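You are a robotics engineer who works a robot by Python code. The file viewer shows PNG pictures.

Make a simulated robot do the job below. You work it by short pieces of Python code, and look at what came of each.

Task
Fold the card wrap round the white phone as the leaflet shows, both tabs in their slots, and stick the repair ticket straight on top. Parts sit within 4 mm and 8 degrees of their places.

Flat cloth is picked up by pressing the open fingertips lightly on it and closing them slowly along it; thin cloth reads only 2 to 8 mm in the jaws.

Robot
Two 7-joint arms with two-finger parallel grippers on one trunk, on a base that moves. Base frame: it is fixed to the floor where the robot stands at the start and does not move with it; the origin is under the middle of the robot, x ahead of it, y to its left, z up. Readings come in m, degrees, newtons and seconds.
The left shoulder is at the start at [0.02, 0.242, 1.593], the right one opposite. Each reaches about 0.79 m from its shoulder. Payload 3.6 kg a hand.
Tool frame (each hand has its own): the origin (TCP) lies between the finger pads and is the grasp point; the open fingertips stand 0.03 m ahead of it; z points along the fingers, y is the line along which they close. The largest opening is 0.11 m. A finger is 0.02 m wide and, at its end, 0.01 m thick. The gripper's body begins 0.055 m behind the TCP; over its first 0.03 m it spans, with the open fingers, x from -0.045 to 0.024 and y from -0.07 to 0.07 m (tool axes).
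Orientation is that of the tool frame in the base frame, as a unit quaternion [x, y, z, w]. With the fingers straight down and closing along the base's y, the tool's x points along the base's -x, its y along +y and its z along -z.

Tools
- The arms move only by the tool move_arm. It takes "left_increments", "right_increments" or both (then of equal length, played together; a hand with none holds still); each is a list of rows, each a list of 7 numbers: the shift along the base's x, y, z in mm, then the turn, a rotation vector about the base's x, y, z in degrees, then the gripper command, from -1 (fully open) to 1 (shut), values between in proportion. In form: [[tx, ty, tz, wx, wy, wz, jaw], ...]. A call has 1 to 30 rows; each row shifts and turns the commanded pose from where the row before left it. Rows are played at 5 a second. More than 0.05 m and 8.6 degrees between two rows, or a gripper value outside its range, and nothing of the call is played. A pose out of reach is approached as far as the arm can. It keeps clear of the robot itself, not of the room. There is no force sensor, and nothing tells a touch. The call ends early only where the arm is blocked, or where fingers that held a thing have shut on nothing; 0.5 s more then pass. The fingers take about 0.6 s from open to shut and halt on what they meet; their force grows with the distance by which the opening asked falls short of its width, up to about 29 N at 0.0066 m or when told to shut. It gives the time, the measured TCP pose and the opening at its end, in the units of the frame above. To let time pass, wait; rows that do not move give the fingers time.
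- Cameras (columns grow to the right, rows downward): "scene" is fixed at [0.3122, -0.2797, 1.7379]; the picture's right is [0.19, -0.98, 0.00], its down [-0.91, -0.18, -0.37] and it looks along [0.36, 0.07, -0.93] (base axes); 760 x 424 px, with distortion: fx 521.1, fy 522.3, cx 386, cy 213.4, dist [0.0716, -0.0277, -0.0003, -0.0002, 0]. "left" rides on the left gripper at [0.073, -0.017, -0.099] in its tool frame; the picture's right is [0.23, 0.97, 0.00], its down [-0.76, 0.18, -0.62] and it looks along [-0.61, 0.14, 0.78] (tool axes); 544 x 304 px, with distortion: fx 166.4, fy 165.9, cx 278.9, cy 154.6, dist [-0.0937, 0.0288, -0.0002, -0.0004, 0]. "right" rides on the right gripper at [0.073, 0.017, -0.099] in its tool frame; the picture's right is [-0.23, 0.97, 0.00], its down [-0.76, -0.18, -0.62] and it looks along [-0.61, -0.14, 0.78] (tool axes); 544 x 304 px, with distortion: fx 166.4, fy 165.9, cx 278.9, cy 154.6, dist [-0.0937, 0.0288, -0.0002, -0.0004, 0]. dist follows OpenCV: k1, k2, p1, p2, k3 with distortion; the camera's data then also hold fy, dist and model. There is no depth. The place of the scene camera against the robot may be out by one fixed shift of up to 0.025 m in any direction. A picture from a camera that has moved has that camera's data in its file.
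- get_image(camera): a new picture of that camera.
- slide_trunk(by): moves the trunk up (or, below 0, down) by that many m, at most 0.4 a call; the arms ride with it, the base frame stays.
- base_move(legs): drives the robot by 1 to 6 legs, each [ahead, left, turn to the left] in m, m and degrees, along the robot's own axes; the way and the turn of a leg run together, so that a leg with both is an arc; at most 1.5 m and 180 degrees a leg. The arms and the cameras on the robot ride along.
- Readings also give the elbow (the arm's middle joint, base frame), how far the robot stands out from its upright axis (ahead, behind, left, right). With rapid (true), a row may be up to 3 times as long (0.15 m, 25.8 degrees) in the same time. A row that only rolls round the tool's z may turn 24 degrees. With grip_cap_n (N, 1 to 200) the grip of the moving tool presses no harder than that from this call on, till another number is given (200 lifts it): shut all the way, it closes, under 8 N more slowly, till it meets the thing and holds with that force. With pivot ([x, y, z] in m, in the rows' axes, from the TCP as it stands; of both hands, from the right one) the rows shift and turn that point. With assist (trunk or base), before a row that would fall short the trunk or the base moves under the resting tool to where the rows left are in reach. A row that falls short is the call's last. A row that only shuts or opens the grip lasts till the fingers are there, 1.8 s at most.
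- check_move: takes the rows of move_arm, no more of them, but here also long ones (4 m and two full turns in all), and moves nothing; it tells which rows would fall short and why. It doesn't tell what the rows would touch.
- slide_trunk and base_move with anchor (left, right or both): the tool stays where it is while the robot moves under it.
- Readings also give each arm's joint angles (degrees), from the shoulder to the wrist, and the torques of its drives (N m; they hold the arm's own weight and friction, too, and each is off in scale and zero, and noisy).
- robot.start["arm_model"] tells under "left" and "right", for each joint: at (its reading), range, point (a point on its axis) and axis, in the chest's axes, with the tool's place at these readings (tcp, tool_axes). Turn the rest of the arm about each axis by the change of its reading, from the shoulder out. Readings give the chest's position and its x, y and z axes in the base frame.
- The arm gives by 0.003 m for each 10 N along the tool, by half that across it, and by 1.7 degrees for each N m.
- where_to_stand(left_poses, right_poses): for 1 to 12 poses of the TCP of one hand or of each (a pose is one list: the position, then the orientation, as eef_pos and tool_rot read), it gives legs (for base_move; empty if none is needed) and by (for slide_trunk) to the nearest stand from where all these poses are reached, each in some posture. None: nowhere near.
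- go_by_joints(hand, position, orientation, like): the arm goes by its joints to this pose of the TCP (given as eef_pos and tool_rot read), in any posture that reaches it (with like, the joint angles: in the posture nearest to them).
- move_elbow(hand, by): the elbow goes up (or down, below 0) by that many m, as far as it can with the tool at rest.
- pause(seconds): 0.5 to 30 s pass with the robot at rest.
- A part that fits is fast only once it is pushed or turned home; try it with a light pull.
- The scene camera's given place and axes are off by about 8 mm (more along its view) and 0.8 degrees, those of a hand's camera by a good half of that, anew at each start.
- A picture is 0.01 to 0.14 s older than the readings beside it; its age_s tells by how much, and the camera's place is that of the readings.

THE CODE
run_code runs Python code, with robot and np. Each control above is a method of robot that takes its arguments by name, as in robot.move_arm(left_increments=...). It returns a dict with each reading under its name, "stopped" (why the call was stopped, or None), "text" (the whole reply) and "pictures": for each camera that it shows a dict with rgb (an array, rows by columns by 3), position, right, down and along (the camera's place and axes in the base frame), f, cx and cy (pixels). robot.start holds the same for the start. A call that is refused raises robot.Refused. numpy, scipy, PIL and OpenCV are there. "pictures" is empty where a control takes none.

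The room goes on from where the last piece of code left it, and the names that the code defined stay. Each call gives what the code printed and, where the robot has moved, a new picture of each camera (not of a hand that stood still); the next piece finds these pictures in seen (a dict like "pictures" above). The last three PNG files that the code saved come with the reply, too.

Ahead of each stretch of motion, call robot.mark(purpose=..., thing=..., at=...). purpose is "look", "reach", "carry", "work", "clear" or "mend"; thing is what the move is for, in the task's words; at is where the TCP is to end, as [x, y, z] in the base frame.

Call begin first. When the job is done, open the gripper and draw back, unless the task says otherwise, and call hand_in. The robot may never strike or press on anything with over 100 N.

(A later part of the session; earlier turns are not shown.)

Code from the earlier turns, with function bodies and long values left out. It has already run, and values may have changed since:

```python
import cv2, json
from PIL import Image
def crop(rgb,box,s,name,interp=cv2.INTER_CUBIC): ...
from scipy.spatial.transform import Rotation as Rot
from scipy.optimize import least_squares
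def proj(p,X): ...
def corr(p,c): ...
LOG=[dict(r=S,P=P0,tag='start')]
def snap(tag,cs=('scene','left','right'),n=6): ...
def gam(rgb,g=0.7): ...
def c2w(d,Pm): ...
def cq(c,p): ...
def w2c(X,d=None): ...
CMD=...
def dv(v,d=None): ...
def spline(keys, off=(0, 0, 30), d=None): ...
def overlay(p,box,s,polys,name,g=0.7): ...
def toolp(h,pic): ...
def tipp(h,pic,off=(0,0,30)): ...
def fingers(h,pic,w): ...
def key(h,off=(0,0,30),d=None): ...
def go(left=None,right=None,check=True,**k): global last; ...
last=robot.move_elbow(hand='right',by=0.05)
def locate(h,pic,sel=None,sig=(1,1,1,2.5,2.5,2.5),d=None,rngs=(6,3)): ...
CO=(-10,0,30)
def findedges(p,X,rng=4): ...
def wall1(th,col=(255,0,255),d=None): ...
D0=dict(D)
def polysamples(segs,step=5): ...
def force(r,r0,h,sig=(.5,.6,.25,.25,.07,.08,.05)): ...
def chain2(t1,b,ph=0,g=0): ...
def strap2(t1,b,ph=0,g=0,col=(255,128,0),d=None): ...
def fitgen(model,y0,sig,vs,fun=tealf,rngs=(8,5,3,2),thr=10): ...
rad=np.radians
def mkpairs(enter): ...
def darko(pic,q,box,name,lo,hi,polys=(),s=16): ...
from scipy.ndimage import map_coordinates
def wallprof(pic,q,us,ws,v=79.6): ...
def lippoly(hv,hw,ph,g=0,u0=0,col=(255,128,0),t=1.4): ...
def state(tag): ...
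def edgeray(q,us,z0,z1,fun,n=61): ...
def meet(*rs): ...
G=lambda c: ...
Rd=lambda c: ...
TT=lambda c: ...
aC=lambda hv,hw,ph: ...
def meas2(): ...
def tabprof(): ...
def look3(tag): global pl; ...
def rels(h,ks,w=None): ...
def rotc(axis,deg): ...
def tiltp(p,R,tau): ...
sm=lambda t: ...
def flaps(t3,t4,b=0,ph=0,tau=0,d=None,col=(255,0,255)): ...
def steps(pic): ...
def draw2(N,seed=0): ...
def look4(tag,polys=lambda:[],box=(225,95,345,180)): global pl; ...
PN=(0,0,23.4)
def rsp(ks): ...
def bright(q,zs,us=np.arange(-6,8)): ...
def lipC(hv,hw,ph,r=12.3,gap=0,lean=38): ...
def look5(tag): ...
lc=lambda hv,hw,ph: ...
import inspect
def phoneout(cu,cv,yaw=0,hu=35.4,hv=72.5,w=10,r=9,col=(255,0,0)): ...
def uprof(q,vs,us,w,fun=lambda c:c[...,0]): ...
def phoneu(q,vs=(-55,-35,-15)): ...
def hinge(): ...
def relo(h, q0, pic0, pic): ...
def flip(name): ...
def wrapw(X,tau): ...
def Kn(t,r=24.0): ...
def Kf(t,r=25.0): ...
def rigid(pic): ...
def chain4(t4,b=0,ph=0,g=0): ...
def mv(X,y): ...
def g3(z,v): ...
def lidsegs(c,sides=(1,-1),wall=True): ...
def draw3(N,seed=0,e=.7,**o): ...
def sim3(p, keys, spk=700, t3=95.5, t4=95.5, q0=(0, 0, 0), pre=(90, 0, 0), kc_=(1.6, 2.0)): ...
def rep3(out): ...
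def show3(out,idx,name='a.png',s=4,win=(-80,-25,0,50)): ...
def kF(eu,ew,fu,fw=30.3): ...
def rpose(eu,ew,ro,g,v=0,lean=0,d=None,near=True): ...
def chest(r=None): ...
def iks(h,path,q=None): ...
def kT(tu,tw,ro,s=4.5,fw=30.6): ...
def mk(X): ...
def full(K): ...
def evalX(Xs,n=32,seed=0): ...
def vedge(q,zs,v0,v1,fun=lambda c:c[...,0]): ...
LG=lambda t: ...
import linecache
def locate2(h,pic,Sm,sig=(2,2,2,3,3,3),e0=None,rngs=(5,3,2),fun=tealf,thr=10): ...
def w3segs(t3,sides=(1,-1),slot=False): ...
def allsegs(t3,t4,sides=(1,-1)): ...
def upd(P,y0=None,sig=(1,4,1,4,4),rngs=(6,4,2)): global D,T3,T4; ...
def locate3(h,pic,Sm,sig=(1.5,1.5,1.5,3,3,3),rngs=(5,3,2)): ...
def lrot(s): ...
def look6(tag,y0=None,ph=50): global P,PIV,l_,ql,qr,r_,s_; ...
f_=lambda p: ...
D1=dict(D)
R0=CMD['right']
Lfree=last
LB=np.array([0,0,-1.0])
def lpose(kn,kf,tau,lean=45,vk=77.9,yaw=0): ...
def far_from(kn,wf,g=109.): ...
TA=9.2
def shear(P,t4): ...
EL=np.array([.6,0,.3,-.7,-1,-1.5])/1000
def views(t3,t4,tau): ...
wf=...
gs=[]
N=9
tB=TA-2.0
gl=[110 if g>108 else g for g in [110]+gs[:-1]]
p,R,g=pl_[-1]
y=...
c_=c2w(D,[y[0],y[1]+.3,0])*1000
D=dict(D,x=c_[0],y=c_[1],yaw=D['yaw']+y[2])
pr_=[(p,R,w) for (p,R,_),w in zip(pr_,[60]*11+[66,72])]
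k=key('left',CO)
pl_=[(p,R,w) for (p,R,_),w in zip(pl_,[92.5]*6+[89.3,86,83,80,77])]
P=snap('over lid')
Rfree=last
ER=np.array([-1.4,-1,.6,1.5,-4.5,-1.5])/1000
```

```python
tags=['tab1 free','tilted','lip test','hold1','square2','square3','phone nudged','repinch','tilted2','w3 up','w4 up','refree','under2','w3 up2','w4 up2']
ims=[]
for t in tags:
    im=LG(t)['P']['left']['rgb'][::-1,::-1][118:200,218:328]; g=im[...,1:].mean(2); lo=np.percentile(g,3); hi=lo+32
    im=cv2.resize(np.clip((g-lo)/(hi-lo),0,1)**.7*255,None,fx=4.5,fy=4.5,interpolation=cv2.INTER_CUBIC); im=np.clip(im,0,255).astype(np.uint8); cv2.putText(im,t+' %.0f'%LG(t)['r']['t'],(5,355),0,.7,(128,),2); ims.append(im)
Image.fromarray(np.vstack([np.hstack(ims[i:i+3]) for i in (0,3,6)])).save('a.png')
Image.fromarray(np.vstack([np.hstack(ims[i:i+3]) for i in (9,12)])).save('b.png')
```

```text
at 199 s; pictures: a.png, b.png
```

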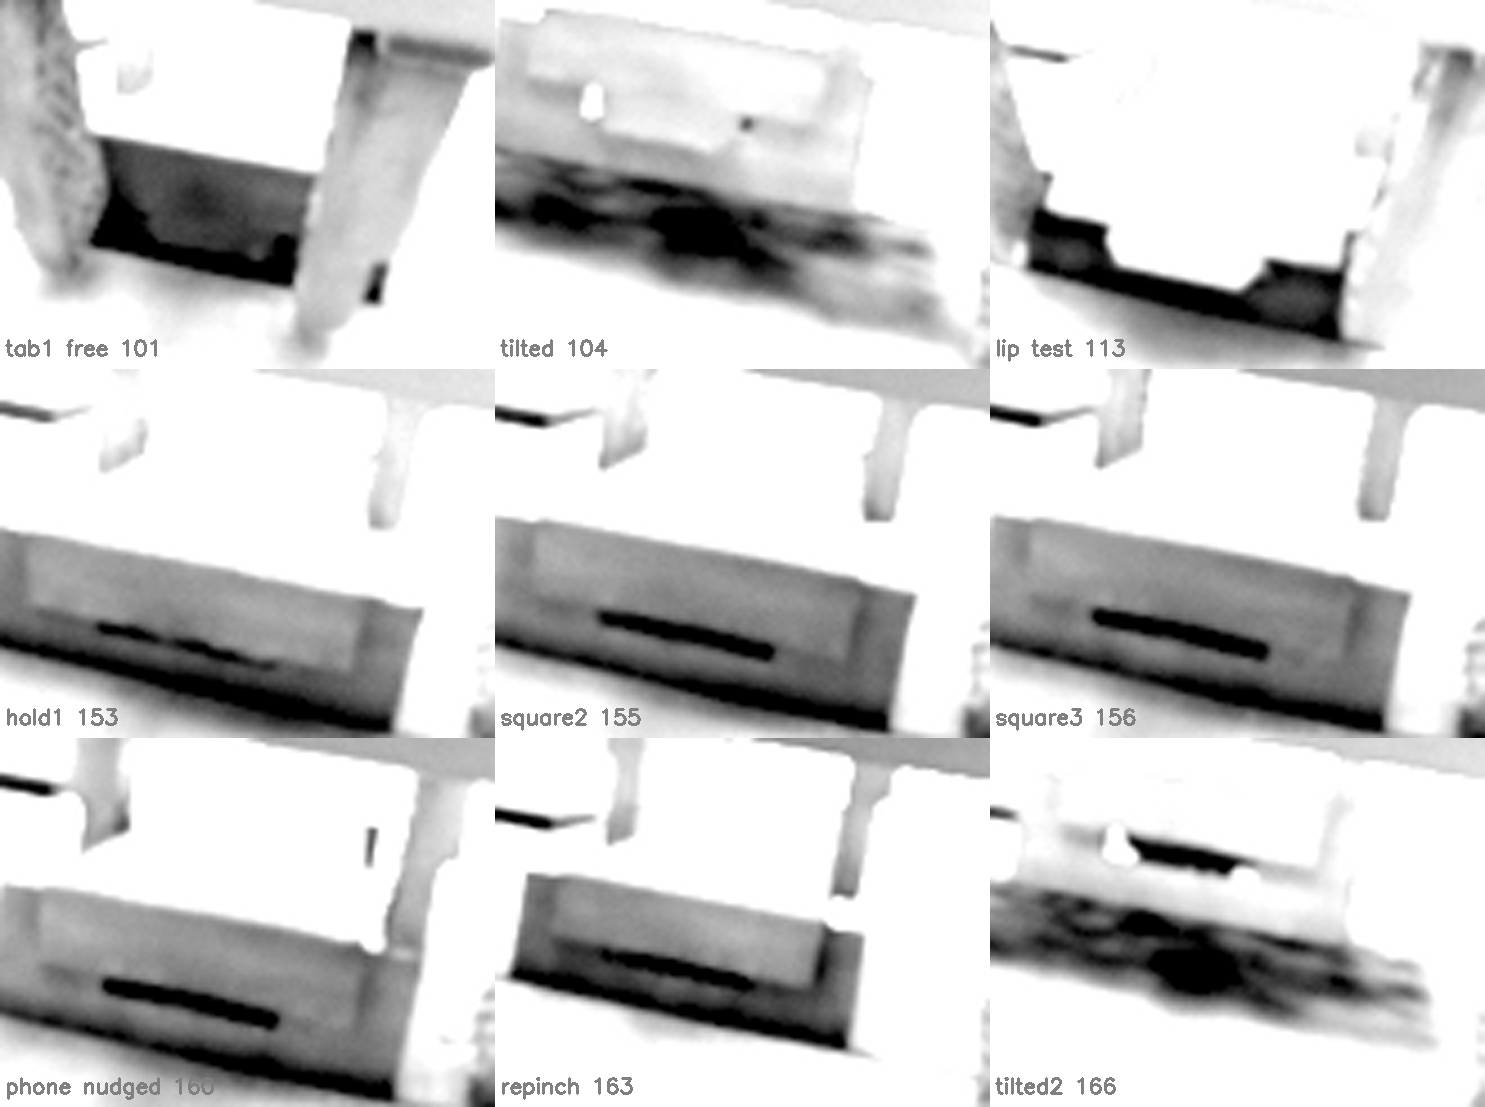

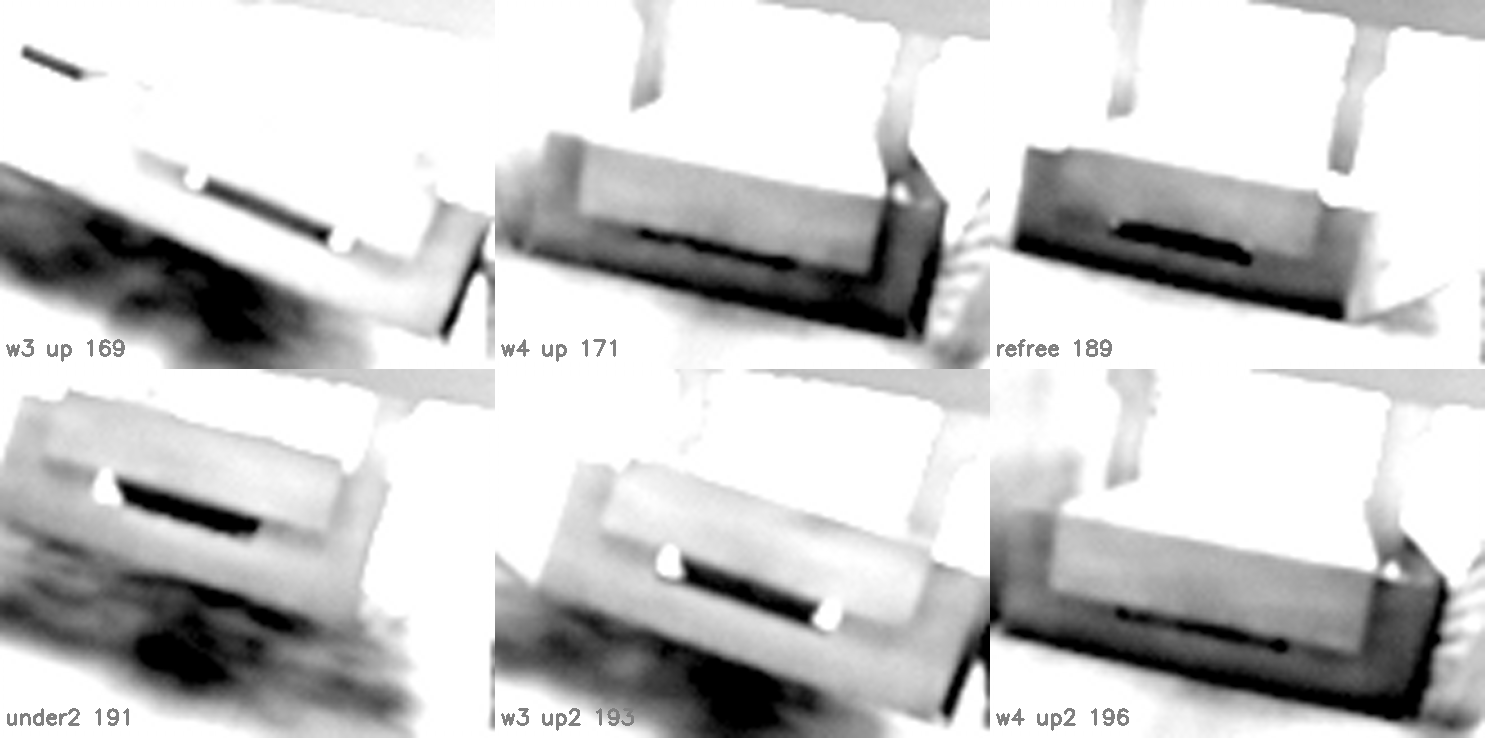

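```python
tags=['hold1','square2','square3','phone beside','phone nudged']
Dk=D; D=dict(D0); c_=c2w(D0,[.7,-25,0])*1000; D.update(x=c_[0],y=c_[1],yaw=D0['yaw']-.24)
qq=cq('left',locate('left',LG('square3')['P']['left'],sel=lambda X:abs(X[:,1])<79,sig=(1.3,1.3,1.3,3,3,3),rngs=(4,2)))
np.set_printoptions(linewidth=200,suppress=True)
for t in tags:
    q=dict(qq,rgb=LG(t)['P']['left']['rgb'])
    def br(us,ws):
        uv=proj(q,c2w(D,np.array([[[u,80,w] for u in us] for w in ws]))); return map_coordinates(q['rgb'][...,1:].mean(2).astype(float),[uv[...,1],uv[...,0]]).mean(1)
    print(t,LG(t)['r']['t'],'lip',br(np.arange(-15,15),np.arange(15,24)).mean().round(2),'wall',br(np.arange(30,36),np.arange(14,22)).mean().round(2),br(np.arange(-10,10),np.arange(7,16)).round(1),br(np.arange(18,26),np.arange(7,16)).round(1))
D=Dk
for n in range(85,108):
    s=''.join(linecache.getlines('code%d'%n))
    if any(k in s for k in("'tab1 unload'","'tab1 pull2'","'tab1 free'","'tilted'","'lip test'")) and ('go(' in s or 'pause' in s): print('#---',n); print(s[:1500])
print([(l['tag'],l['r']['t'],l['P']['left']['r']['t']) for l in LOG[44:56]])
```

```text
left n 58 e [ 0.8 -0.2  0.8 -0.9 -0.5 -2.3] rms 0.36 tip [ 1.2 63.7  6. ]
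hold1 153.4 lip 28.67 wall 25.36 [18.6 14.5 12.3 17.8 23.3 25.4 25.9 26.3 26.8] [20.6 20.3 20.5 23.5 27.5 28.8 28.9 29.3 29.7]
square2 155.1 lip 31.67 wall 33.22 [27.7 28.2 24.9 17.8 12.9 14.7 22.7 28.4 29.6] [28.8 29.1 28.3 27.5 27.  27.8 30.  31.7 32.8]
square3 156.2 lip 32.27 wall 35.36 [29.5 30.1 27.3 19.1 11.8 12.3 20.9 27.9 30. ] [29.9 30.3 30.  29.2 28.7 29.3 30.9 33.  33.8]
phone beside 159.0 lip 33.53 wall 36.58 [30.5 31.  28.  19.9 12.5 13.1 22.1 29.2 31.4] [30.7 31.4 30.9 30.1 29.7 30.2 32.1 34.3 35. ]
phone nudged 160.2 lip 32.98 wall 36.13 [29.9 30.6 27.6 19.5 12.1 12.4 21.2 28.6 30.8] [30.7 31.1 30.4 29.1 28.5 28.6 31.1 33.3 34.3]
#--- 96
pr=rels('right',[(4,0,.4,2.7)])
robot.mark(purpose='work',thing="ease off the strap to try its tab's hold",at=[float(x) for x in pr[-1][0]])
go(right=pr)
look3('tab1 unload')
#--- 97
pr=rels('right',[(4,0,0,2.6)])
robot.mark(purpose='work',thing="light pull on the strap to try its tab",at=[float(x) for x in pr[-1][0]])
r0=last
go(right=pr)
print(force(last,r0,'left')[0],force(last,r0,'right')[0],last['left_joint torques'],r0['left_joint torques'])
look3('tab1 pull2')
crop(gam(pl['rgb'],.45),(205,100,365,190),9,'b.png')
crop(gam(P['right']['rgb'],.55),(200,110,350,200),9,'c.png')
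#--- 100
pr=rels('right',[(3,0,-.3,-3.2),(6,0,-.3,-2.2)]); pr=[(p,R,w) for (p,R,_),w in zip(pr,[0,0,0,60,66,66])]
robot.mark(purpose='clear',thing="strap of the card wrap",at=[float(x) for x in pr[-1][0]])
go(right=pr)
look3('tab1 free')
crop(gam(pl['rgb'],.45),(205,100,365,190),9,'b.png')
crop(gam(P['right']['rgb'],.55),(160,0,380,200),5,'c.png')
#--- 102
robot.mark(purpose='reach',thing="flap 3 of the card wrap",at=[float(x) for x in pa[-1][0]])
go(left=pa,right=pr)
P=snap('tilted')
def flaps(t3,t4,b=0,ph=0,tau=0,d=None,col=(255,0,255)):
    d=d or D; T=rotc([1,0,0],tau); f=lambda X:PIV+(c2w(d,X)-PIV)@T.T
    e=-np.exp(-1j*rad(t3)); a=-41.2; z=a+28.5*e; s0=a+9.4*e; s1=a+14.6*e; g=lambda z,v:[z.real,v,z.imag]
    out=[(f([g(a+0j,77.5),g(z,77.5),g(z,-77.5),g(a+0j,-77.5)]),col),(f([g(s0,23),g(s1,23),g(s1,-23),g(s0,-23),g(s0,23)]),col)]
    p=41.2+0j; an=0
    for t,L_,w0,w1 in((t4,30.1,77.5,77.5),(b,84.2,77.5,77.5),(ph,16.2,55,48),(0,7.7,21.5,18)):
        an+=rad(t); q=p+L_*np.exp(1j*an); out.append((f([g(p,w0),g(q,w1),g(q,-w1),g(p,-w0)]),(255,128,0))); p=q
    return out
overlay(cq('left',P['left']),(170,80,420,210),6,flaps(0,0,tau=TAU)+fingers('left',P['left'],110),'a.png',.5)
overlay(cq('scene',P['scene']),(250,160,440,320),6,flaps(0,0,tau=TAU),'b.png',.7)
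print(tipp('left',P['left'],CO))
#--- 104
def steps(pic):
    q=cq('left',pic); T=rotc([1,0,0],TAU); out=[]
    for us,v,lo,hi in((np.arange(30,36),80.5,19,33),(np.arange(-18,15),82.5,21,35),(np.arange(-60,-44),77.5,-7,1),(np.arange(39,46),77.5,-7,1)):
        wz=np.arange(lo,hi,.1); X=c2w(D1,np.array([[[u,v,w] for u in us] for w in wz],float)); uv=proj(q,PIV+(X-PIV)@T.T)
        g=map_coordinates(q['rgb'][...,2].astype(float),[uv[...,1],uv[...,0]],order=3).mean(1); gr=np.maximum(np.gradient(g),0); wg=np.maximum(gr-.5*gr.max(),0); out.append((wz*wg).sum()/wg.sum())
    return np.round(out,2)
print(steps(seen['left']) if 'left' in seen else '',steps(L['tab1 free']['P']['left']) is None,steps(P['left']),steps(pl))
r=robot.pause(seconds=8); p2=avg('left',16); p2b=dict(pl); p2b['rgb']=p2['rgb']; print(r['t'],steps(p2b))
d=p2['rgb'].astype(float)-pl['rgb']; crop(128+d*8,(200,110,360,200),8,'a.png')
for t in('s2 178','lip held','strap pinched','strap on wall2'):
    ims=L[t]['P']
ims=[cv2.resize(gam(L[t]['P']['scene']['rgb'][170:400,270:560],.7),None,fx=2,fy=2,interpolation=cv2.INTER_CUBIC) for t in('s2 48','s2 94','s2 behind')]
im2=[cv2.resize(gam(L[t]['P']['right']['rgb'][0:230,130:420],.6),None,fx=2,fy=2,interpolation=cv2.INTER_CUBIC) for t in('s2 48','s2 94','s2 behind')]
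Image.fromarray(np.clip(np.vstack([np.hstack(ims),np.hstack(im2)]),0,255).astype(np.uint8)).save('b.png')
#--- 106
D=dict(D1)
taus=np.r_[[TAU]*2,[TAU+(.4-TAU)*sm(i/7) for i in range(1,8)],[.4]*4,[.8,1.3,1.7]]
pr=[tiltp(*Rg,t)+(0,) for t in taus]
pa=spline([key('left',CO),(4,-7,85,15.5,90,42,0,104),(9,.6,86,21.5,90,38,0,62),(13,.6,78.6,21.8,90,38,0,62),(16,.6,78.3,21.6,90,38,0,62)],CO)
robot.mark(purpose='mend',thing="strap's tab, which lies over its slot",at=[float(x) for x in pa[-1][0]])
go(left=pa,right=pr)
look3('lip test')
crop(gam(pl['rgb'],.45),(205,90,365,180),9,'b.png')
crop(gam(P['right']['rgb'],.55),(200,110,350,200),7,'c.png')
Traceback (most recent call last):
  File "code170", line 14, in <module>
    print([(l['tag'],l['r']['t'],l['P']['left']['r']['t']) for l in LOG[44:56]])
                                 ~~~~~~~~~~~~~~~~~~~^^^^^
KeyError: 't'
at 199 s; pictures: none, as the robot has not moved
```

```python
P=snap('popped'); Dk=dict(D); T3=92; T4=38
upd(P,[-5,-10,-5,38,92],sig=(3,5,3,8,2),rngs=(9,6,4,2)); PIV=c2w(D,[0,-79,-1.4])
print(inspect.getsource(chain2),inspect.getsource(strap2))
qr=locate3('right',P['right'],allsegs(T3,T4),rngs=(8,5,3)); r_=cq('right',qr); s_=cq('scene',P['scene']); ql=corr(P['left'],EL); l_=cq('left',ql)
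po=flaps(T3,T4)+wall1(85)+strap2(75,80,50,58)+phoneout(-.7,-1,w=8.5)
overlay(s_,(280,170,450,320),7,po+fingers('left',ql,78.3),'a.png',.7)
overlay(r_,(150,0,360,190),5,po,'b.png',.7)
overlay(l_,(190,85,400,200),6,po,'c.png',.4); flip('c.png')
print([tipp('left',ql,(-10,s*39,30)).round(1) for s in(-1,1)])
```

```text
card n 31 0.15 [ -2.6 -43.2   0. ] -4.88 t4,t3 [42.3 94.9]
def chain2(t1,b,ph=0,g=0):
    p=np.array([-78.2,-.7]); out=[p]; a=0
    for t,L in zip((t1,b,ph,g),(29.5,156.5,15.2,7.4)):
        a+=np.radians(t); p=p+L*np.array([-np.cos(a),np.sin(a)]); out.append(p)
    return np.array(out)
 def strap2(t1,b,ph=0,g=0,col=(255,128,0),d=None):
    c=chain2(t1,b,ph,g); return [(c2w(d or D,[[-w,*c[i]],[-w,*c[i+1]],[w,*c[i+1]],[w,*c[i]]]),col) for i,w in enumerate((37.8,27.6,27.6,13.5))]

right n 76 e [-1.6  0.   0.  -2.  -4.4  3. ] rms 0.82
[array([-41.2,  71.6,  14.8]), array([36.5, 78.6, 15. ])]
at 199 s; pictures: a.png, b.png, c.png
```

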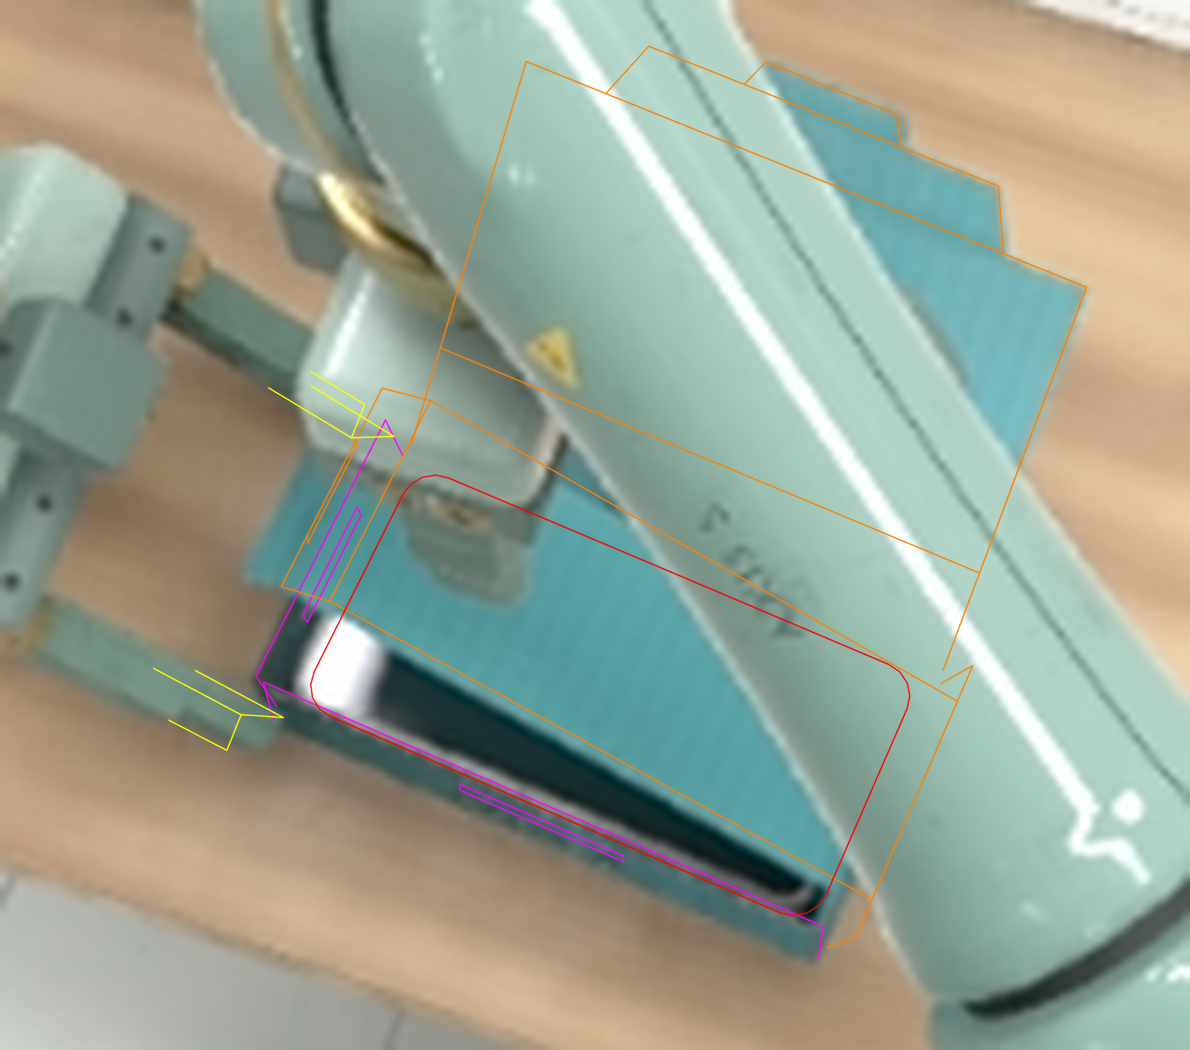

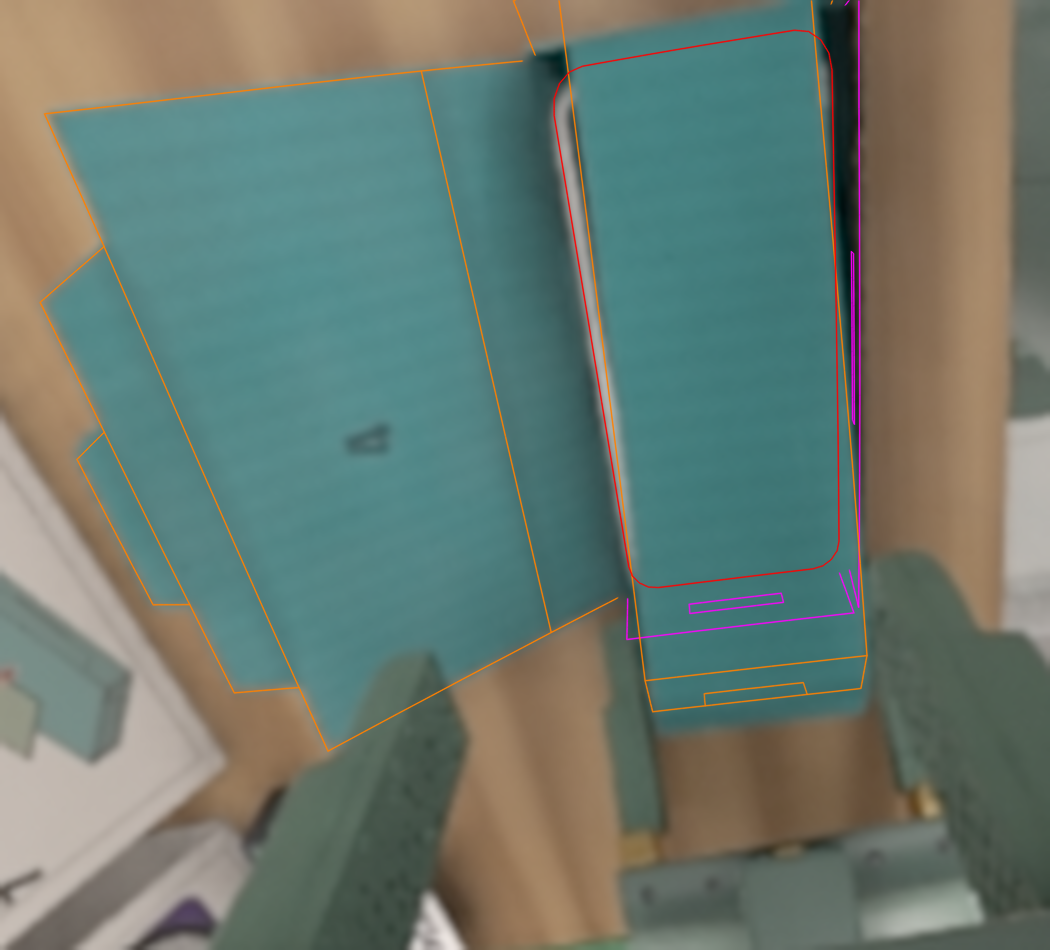

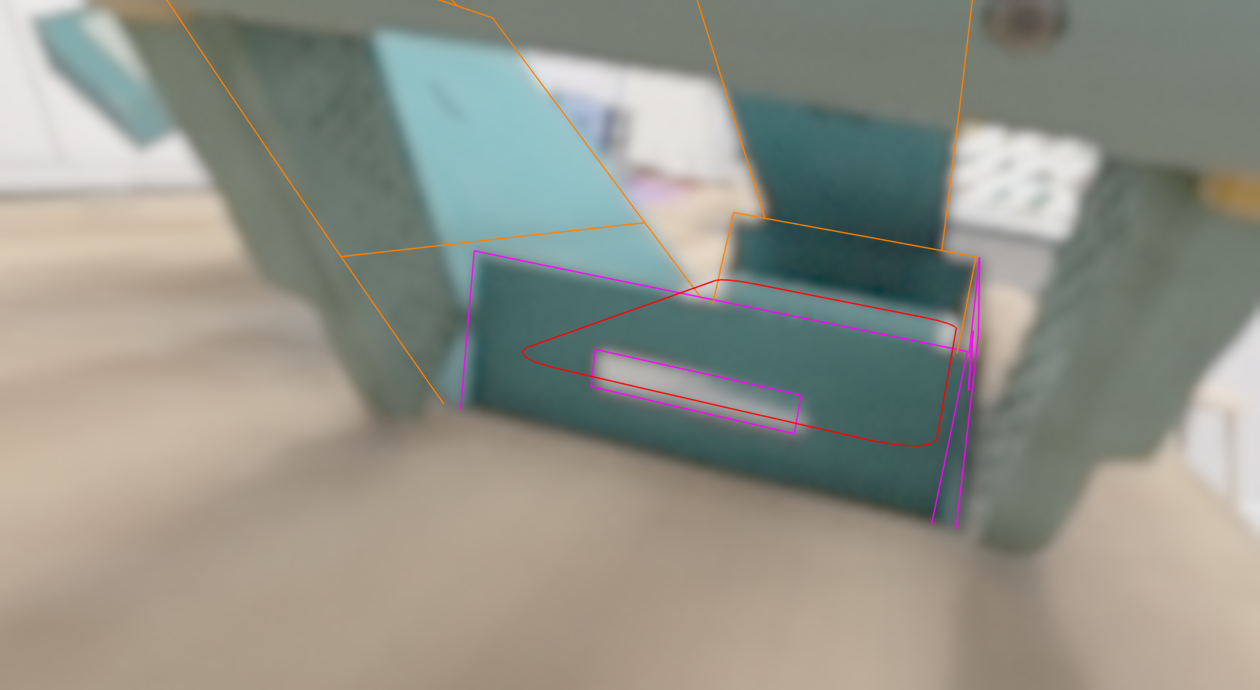

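```python
def strapsegs(y):
    c=chain2(*y[:3]); f=lambda u,i:[u,*c[i]]; e=(c[3]-c[2])/15.2
    S=[(f(s*27.6,1),f(s*27.6,2),[s,0,0],14) for s in(1,-1)]+[(f(s*27.6,2),f(s*27.6,3),[s,0,0],3) for s in(1,-1)]+[(f(-27,3),f(27,3),[0,*e],10),(f(-27,1),f(27,1),[0,-1,0],8)]
    return polysamples(S)
y=np.array([90,63,50.]); 
for rng in(6,4,2):
    M=[findedges(p,c2w(D,strapsegs(y)),rng) for p in(s_,r_)]
    rs=lambda z:np.concatenate([((proj(p,c2w(D,strapsegs(z))[m[:,0].astype(int),0])-m[:,1:3])*m[:,3:5]).sum(1)/.3 for p,m in zip((s_,r_),M) if len(m)]+[(z-[90,63,50])/[10,10,4]])
    y=least_squares(rs,y,loss='cauchy',f_scale=2).x; print([len(m) for m in M],y.round(1))
YS=y; print(chain2(*y).round(1))
po=flaps(T3,T4)+wall1(88)+strap2(*y,58)
overlay(s_,(280,200,420,315),8,po,'a.png',.7); overlay(r_,(230,0,350,170),6,po,'b.png',.7); overlay(l_,(190,85,400,200),6,po,'c.png',.4); flip('c.png')
```

```text
[7, 18] [92.4 64.6 49.4]
[9, 22] [92.4 64.7 49.2]
[9, 21] [92.4 64.7 49.2]
[[-78.2  -0.7]
 [-77.   28.8]
 [ 67.1  89.8]
 [ 80.8  83. ]
 [ 87.4  79.8]]
at 199 s; pictures: a.png, b.png, c.png
```

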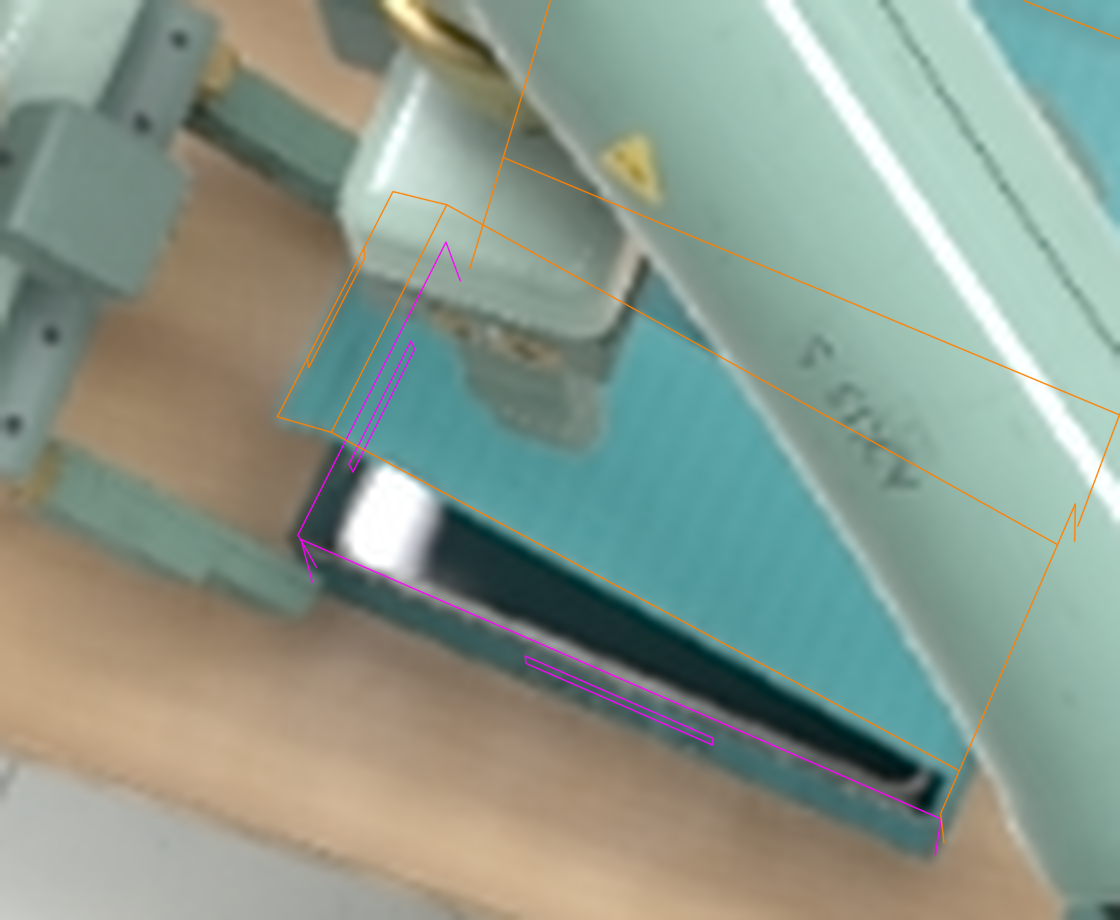

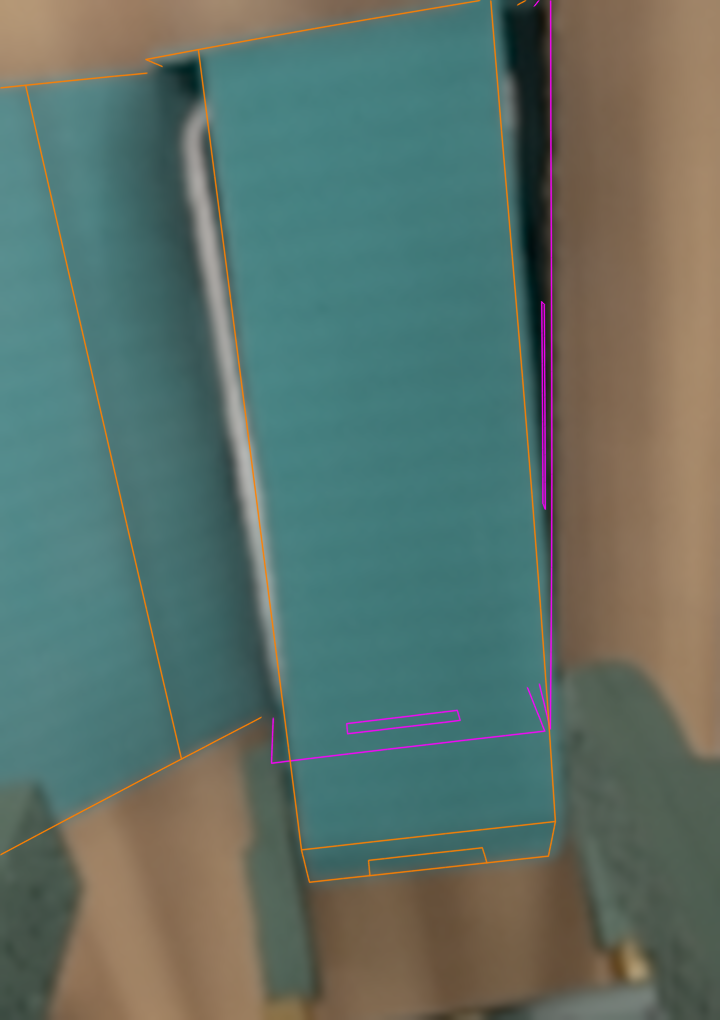

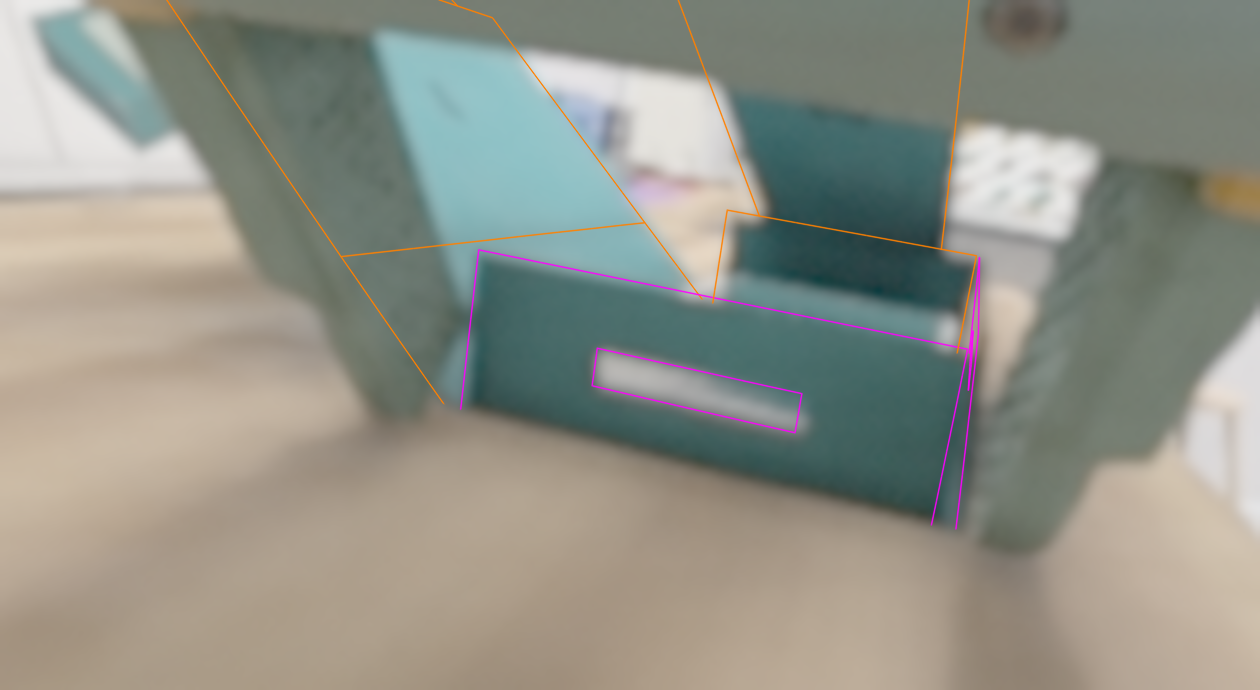

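```python
k=key('right',PN); print(np.round(k,1))
pr_=spline([k,(5,2,-9,103,-90,14,0,76),(9,-0.3,5.8,63.8,-90,20.5,0,76)],PN)
iks('right',pr_[4::4])
robot.mark(purpose='mend',thing='card wrap: strap',at=[float(x) for x in pr_[-1][0]])
go(None,pr_); Rfree=last
P=snap('strap again'); upd(P,sig=(1,2,1,2,1)); qr=locate3('right',P['right'],allsegs(T3,T4),rngs=(8,5,3)); r_=cq('right',qr); s_=cq('scene',P['scene']); print(tipp('right',qr,PN).round(1))
overlay(r_,(60,0,400,220),4,flaps(T3,T4)+wall1(88)+strap2(*YS,58)+fingers('right',qr,76),'a.png',.7)
overlay(s_,(280,170,450,320),7,flaps(T3,T4)+wall1(88)+strap2(*YS,58),'b.png',.7)
```

```text
[  0.   19.7  18.4 155.6 -85.3   0.    0.   72. ]
[ 16.  -2. -31. 100. 150. 130.  84.] 0.0 elbow [-218. -230.  226.] wrist [  2. -61. 310.]
[ 10.  -7. -24.  95. 156. 115.  83.] 0.0001 elbow [-251. -207.  220.] wrist [ -0. -69. 264.]
t 201.1 []
  right tip [-0.7  8.8 59.1] err [-0.3  0.7  1.5] [-0.   0.1  0.2] w 0.0751 
     q [11.1, -5.4, -25.4, 95.1, 157.9, 115.3, 84.7] tau [8.16, -3.88, -0.07, 5.91, 0.11, 0.17, -0.09]
card n 48 0.1 [ -3.6 -42.2   0. ] -5.07 t4,t3 [40.7 94.9]
right n 23 e [-1.5 -1.2  0.9  0.8 -8.1  0.7] rms 0.66
[ 0.9  4.6 62.6]
at 201 s; pictures: scene, right, a.png, b.png
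```

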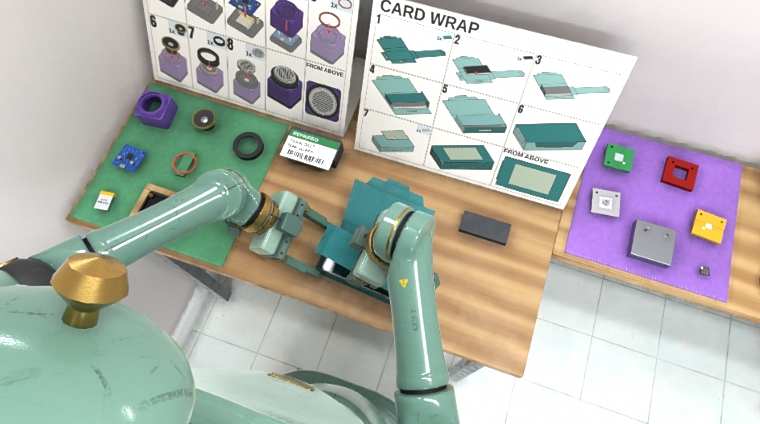

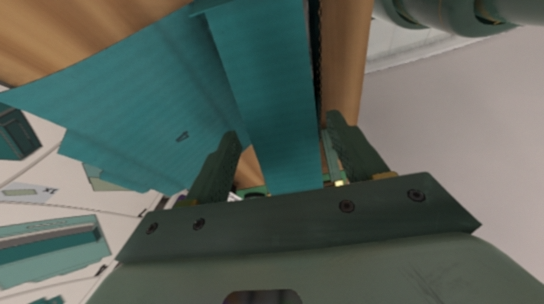

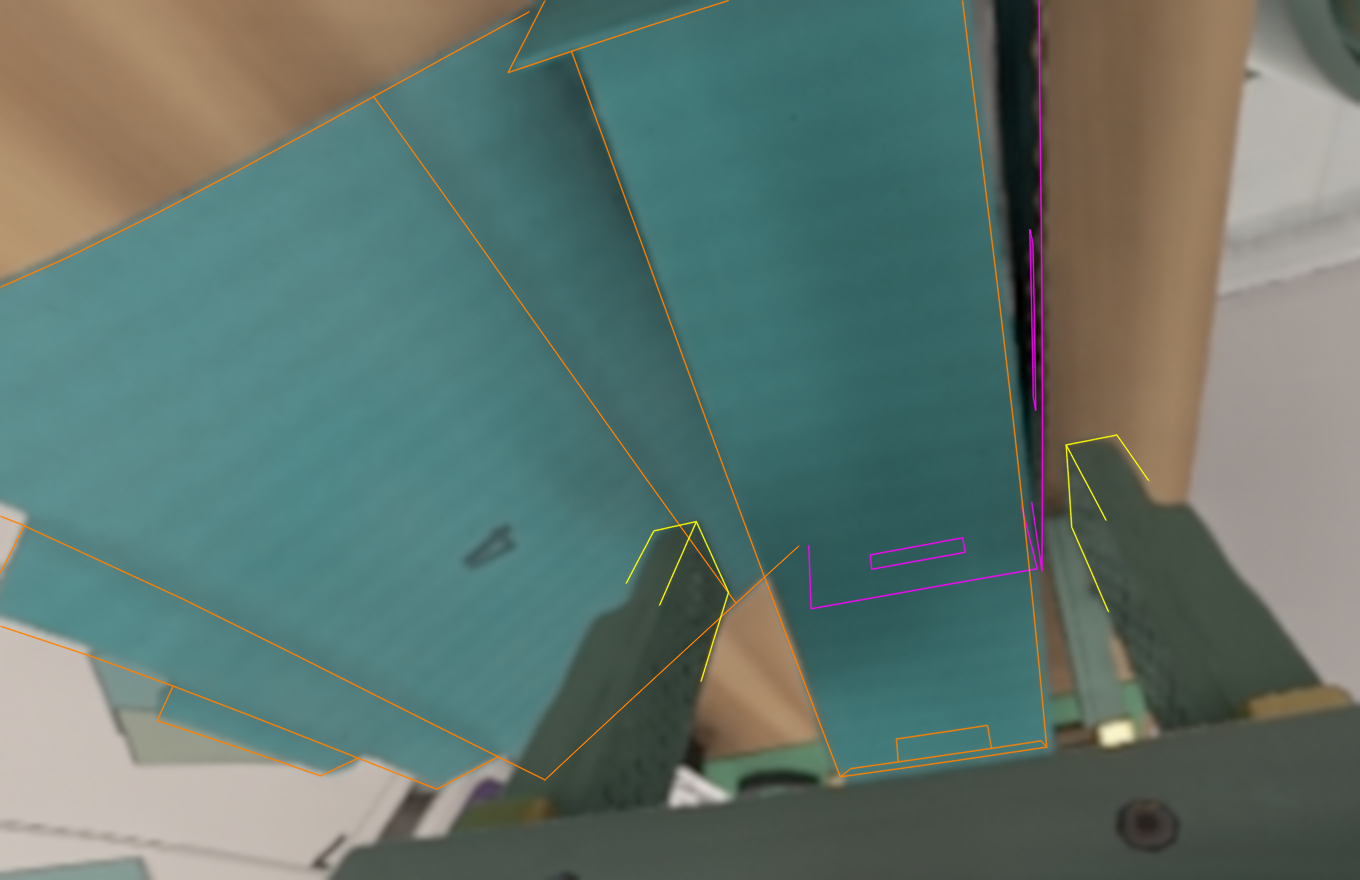

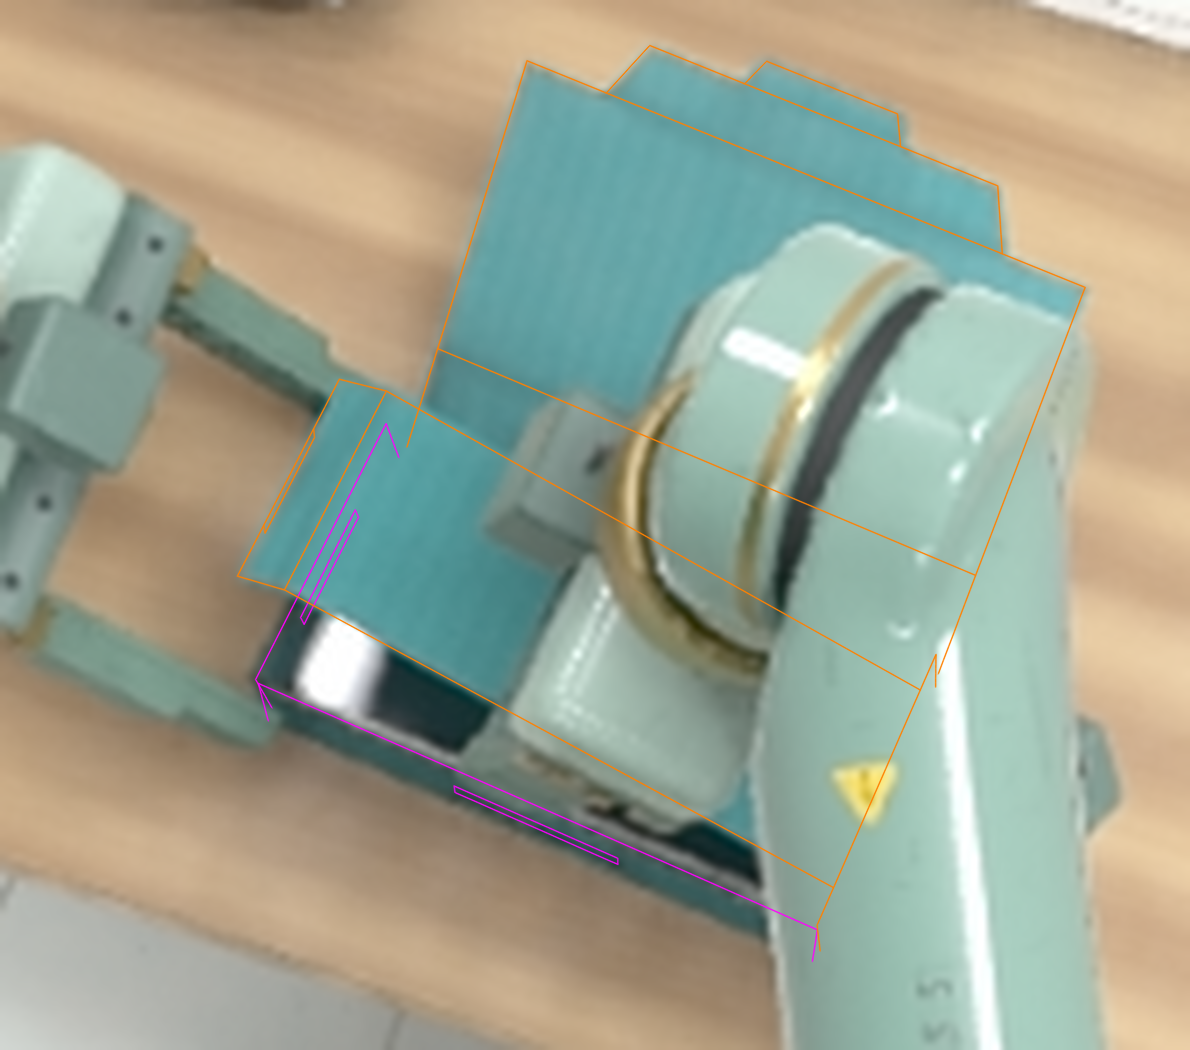

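```python
def strap_in_tool(pic,xs=(65,45,25,-45,-58)):
    q=cq('right',pic); p,R=toolp('right',pic); out=[]
    for x in xs:
        e=[]
        for s in(1,-1):
            ys=s*np.arange(23,32.5,.1); X=np.array([[[x_,y_,23.4+x_*np.tan(rad(2.5))*0] for x_ in np.arange(x-5,x+6)] for y_ in ys])/1000@R.T+p; uv=proj(q,X)
            col=np.stack([map_coordinates(q['rgb'][...,c].astype(float),[uv[...,1],uv[...,0]],order=3).mean(1) for c in range(3)],1)
            d=np.linalg.norm(col-col[:8].mean(0),axis=1); g=np.gradient(d); e.append(round(float(ys[g.argmax()]),1))
        out.append((x,*e,round(sum(e)/2,1),round(e[0]-e[1],1)))
    return out
print(strap_in_tool(LG('refree')['P']['right'])); print(strap_in_tool(P['right']))
crop(gam(np.hstack([LG('refree')['P']['right']['rgb'][:210,170:350],P['right']['rgb'][:210,170:350]]),.7),(0,0,360,210),4,'a.png')
```

```text
[(65, 30.4, -27.0, 1.7, 57.4), (45, 28.2, -27.4, 0.4, 55.6), (25, 28.3, -27.7, 0.3, 56.0), (-45, 28.7, -28.6, 0.0, 57.3), (-58, 28.5, -29.1, -0.3, 57.6)]
[(65, 31.9, -24.6, 3.6, 56.5), (45, 31.3, -25.2, 3.1, 56.5), (25, 30.4, -25.8, 2.3, 56.2), (-45, 30.0, -28.4, 0.8, 58.4), (-58, 30.0, -29.0, 0.5, 59.0)]
at 201 s; pictures: a.png
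```

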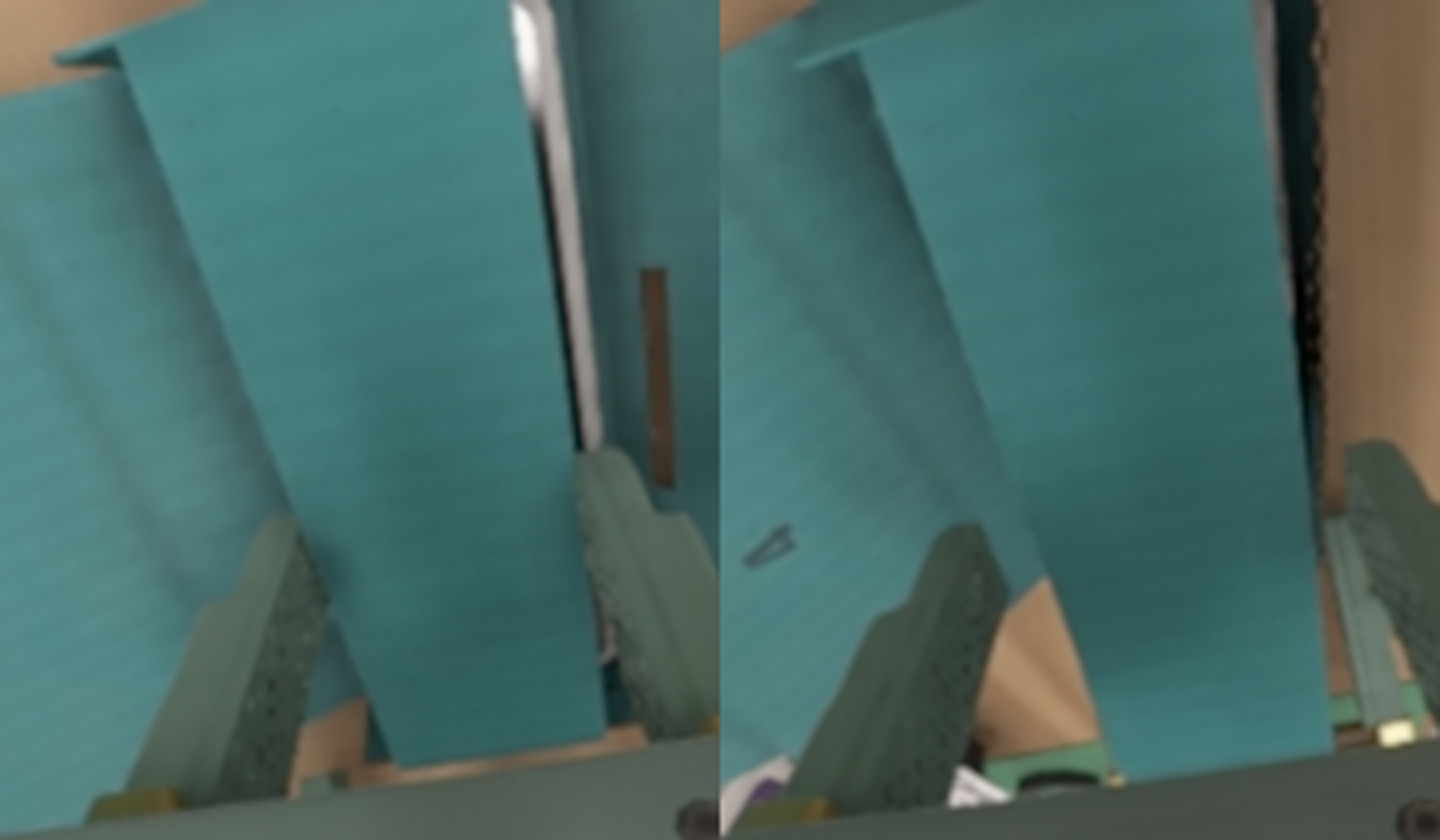

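```python
p,R=CMD['right']; off=(p+R@np.array(PN)/1000)-c2w(D,tipp('right',qr,PN)); print(w2c(c2w(D,[0,0,0])+off).round(1))
p1=p+R@np.array([0,1.7,-1.0])/1000; R1=R@Rot.from_euler('z',1.05,degrees=True).as_matrix()
Hs=c2w(D,[0,-77,28.6])+off
ax=R1[:,1]*-1; ax[2]=0; ax/=np.linalg.norm(ax)
pr_=[(p1,R1,68),(p1,R1,58),(p1,R1,0)]
for i in range(1,8):
    s=sm(i/7); T=Rot.from_rotvec(ax*rad(-23.7*s)).as_matrix(); pr_.append((Hs+T@(p1-Hs)+dv([0,0,-1.3*s]),T@R1,0))
robot.mark(purpose='mend',thing='card wrap: lay the strap onto wall 1',at=[float(x) for x in pr_[-1][0]])
go(None,pr_); look6('strap down',ph=49); print(last['left_grip_width'],strap_in_tool(P['right']))
```

```text
[-0.1  0.3  1.2]
t 203.6 []
  right tip [-0.8 10.7 23.1] err [ 0.2 -0.8  1.8] [0.2 0.2 0.1] w 0.0546 
     q [22.2, -8.0, -42.1, 76.9, 142.9, 122.9, 96.1] tau [8.74, -6.6, 0.55, 5.05, -0.05, 0.29, -0.04]
card n 52 0.08 [ -3.8 -42.6   0. ] -5.37 t4,t3 [40.7 94.9]
F [-0.1 -1.  -2. ] [-0.2 -0.9  0.2]
right n 25 e [-0.8 -0.8  1.5 -2.7 -5.4 -1. ] rms 0.95
left no edges
pinch [-1.1 11.6 27.6] cmd [ -0.7  12.1  27.9 -90.6  -3.2] C [-3.6 74.2 14.3] cmd [-2.2 74.7 15. ]
hinge [79.2 28.5] wall [81.7 25.1]
0.0784 [(65, 30.8, -26.6, 2.1, 57.4), (45, 27.3, -26.8, 0.2, 54.1), (25, 27.6, -26.9, 0.4, 54.5), (-45, 28.8, -28.4, 0.2, 57.2), (-58, 29.1, -28.8, 0.2, 57.9)]
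at 204 s; pictures: scene, right, a.png, b.png
```

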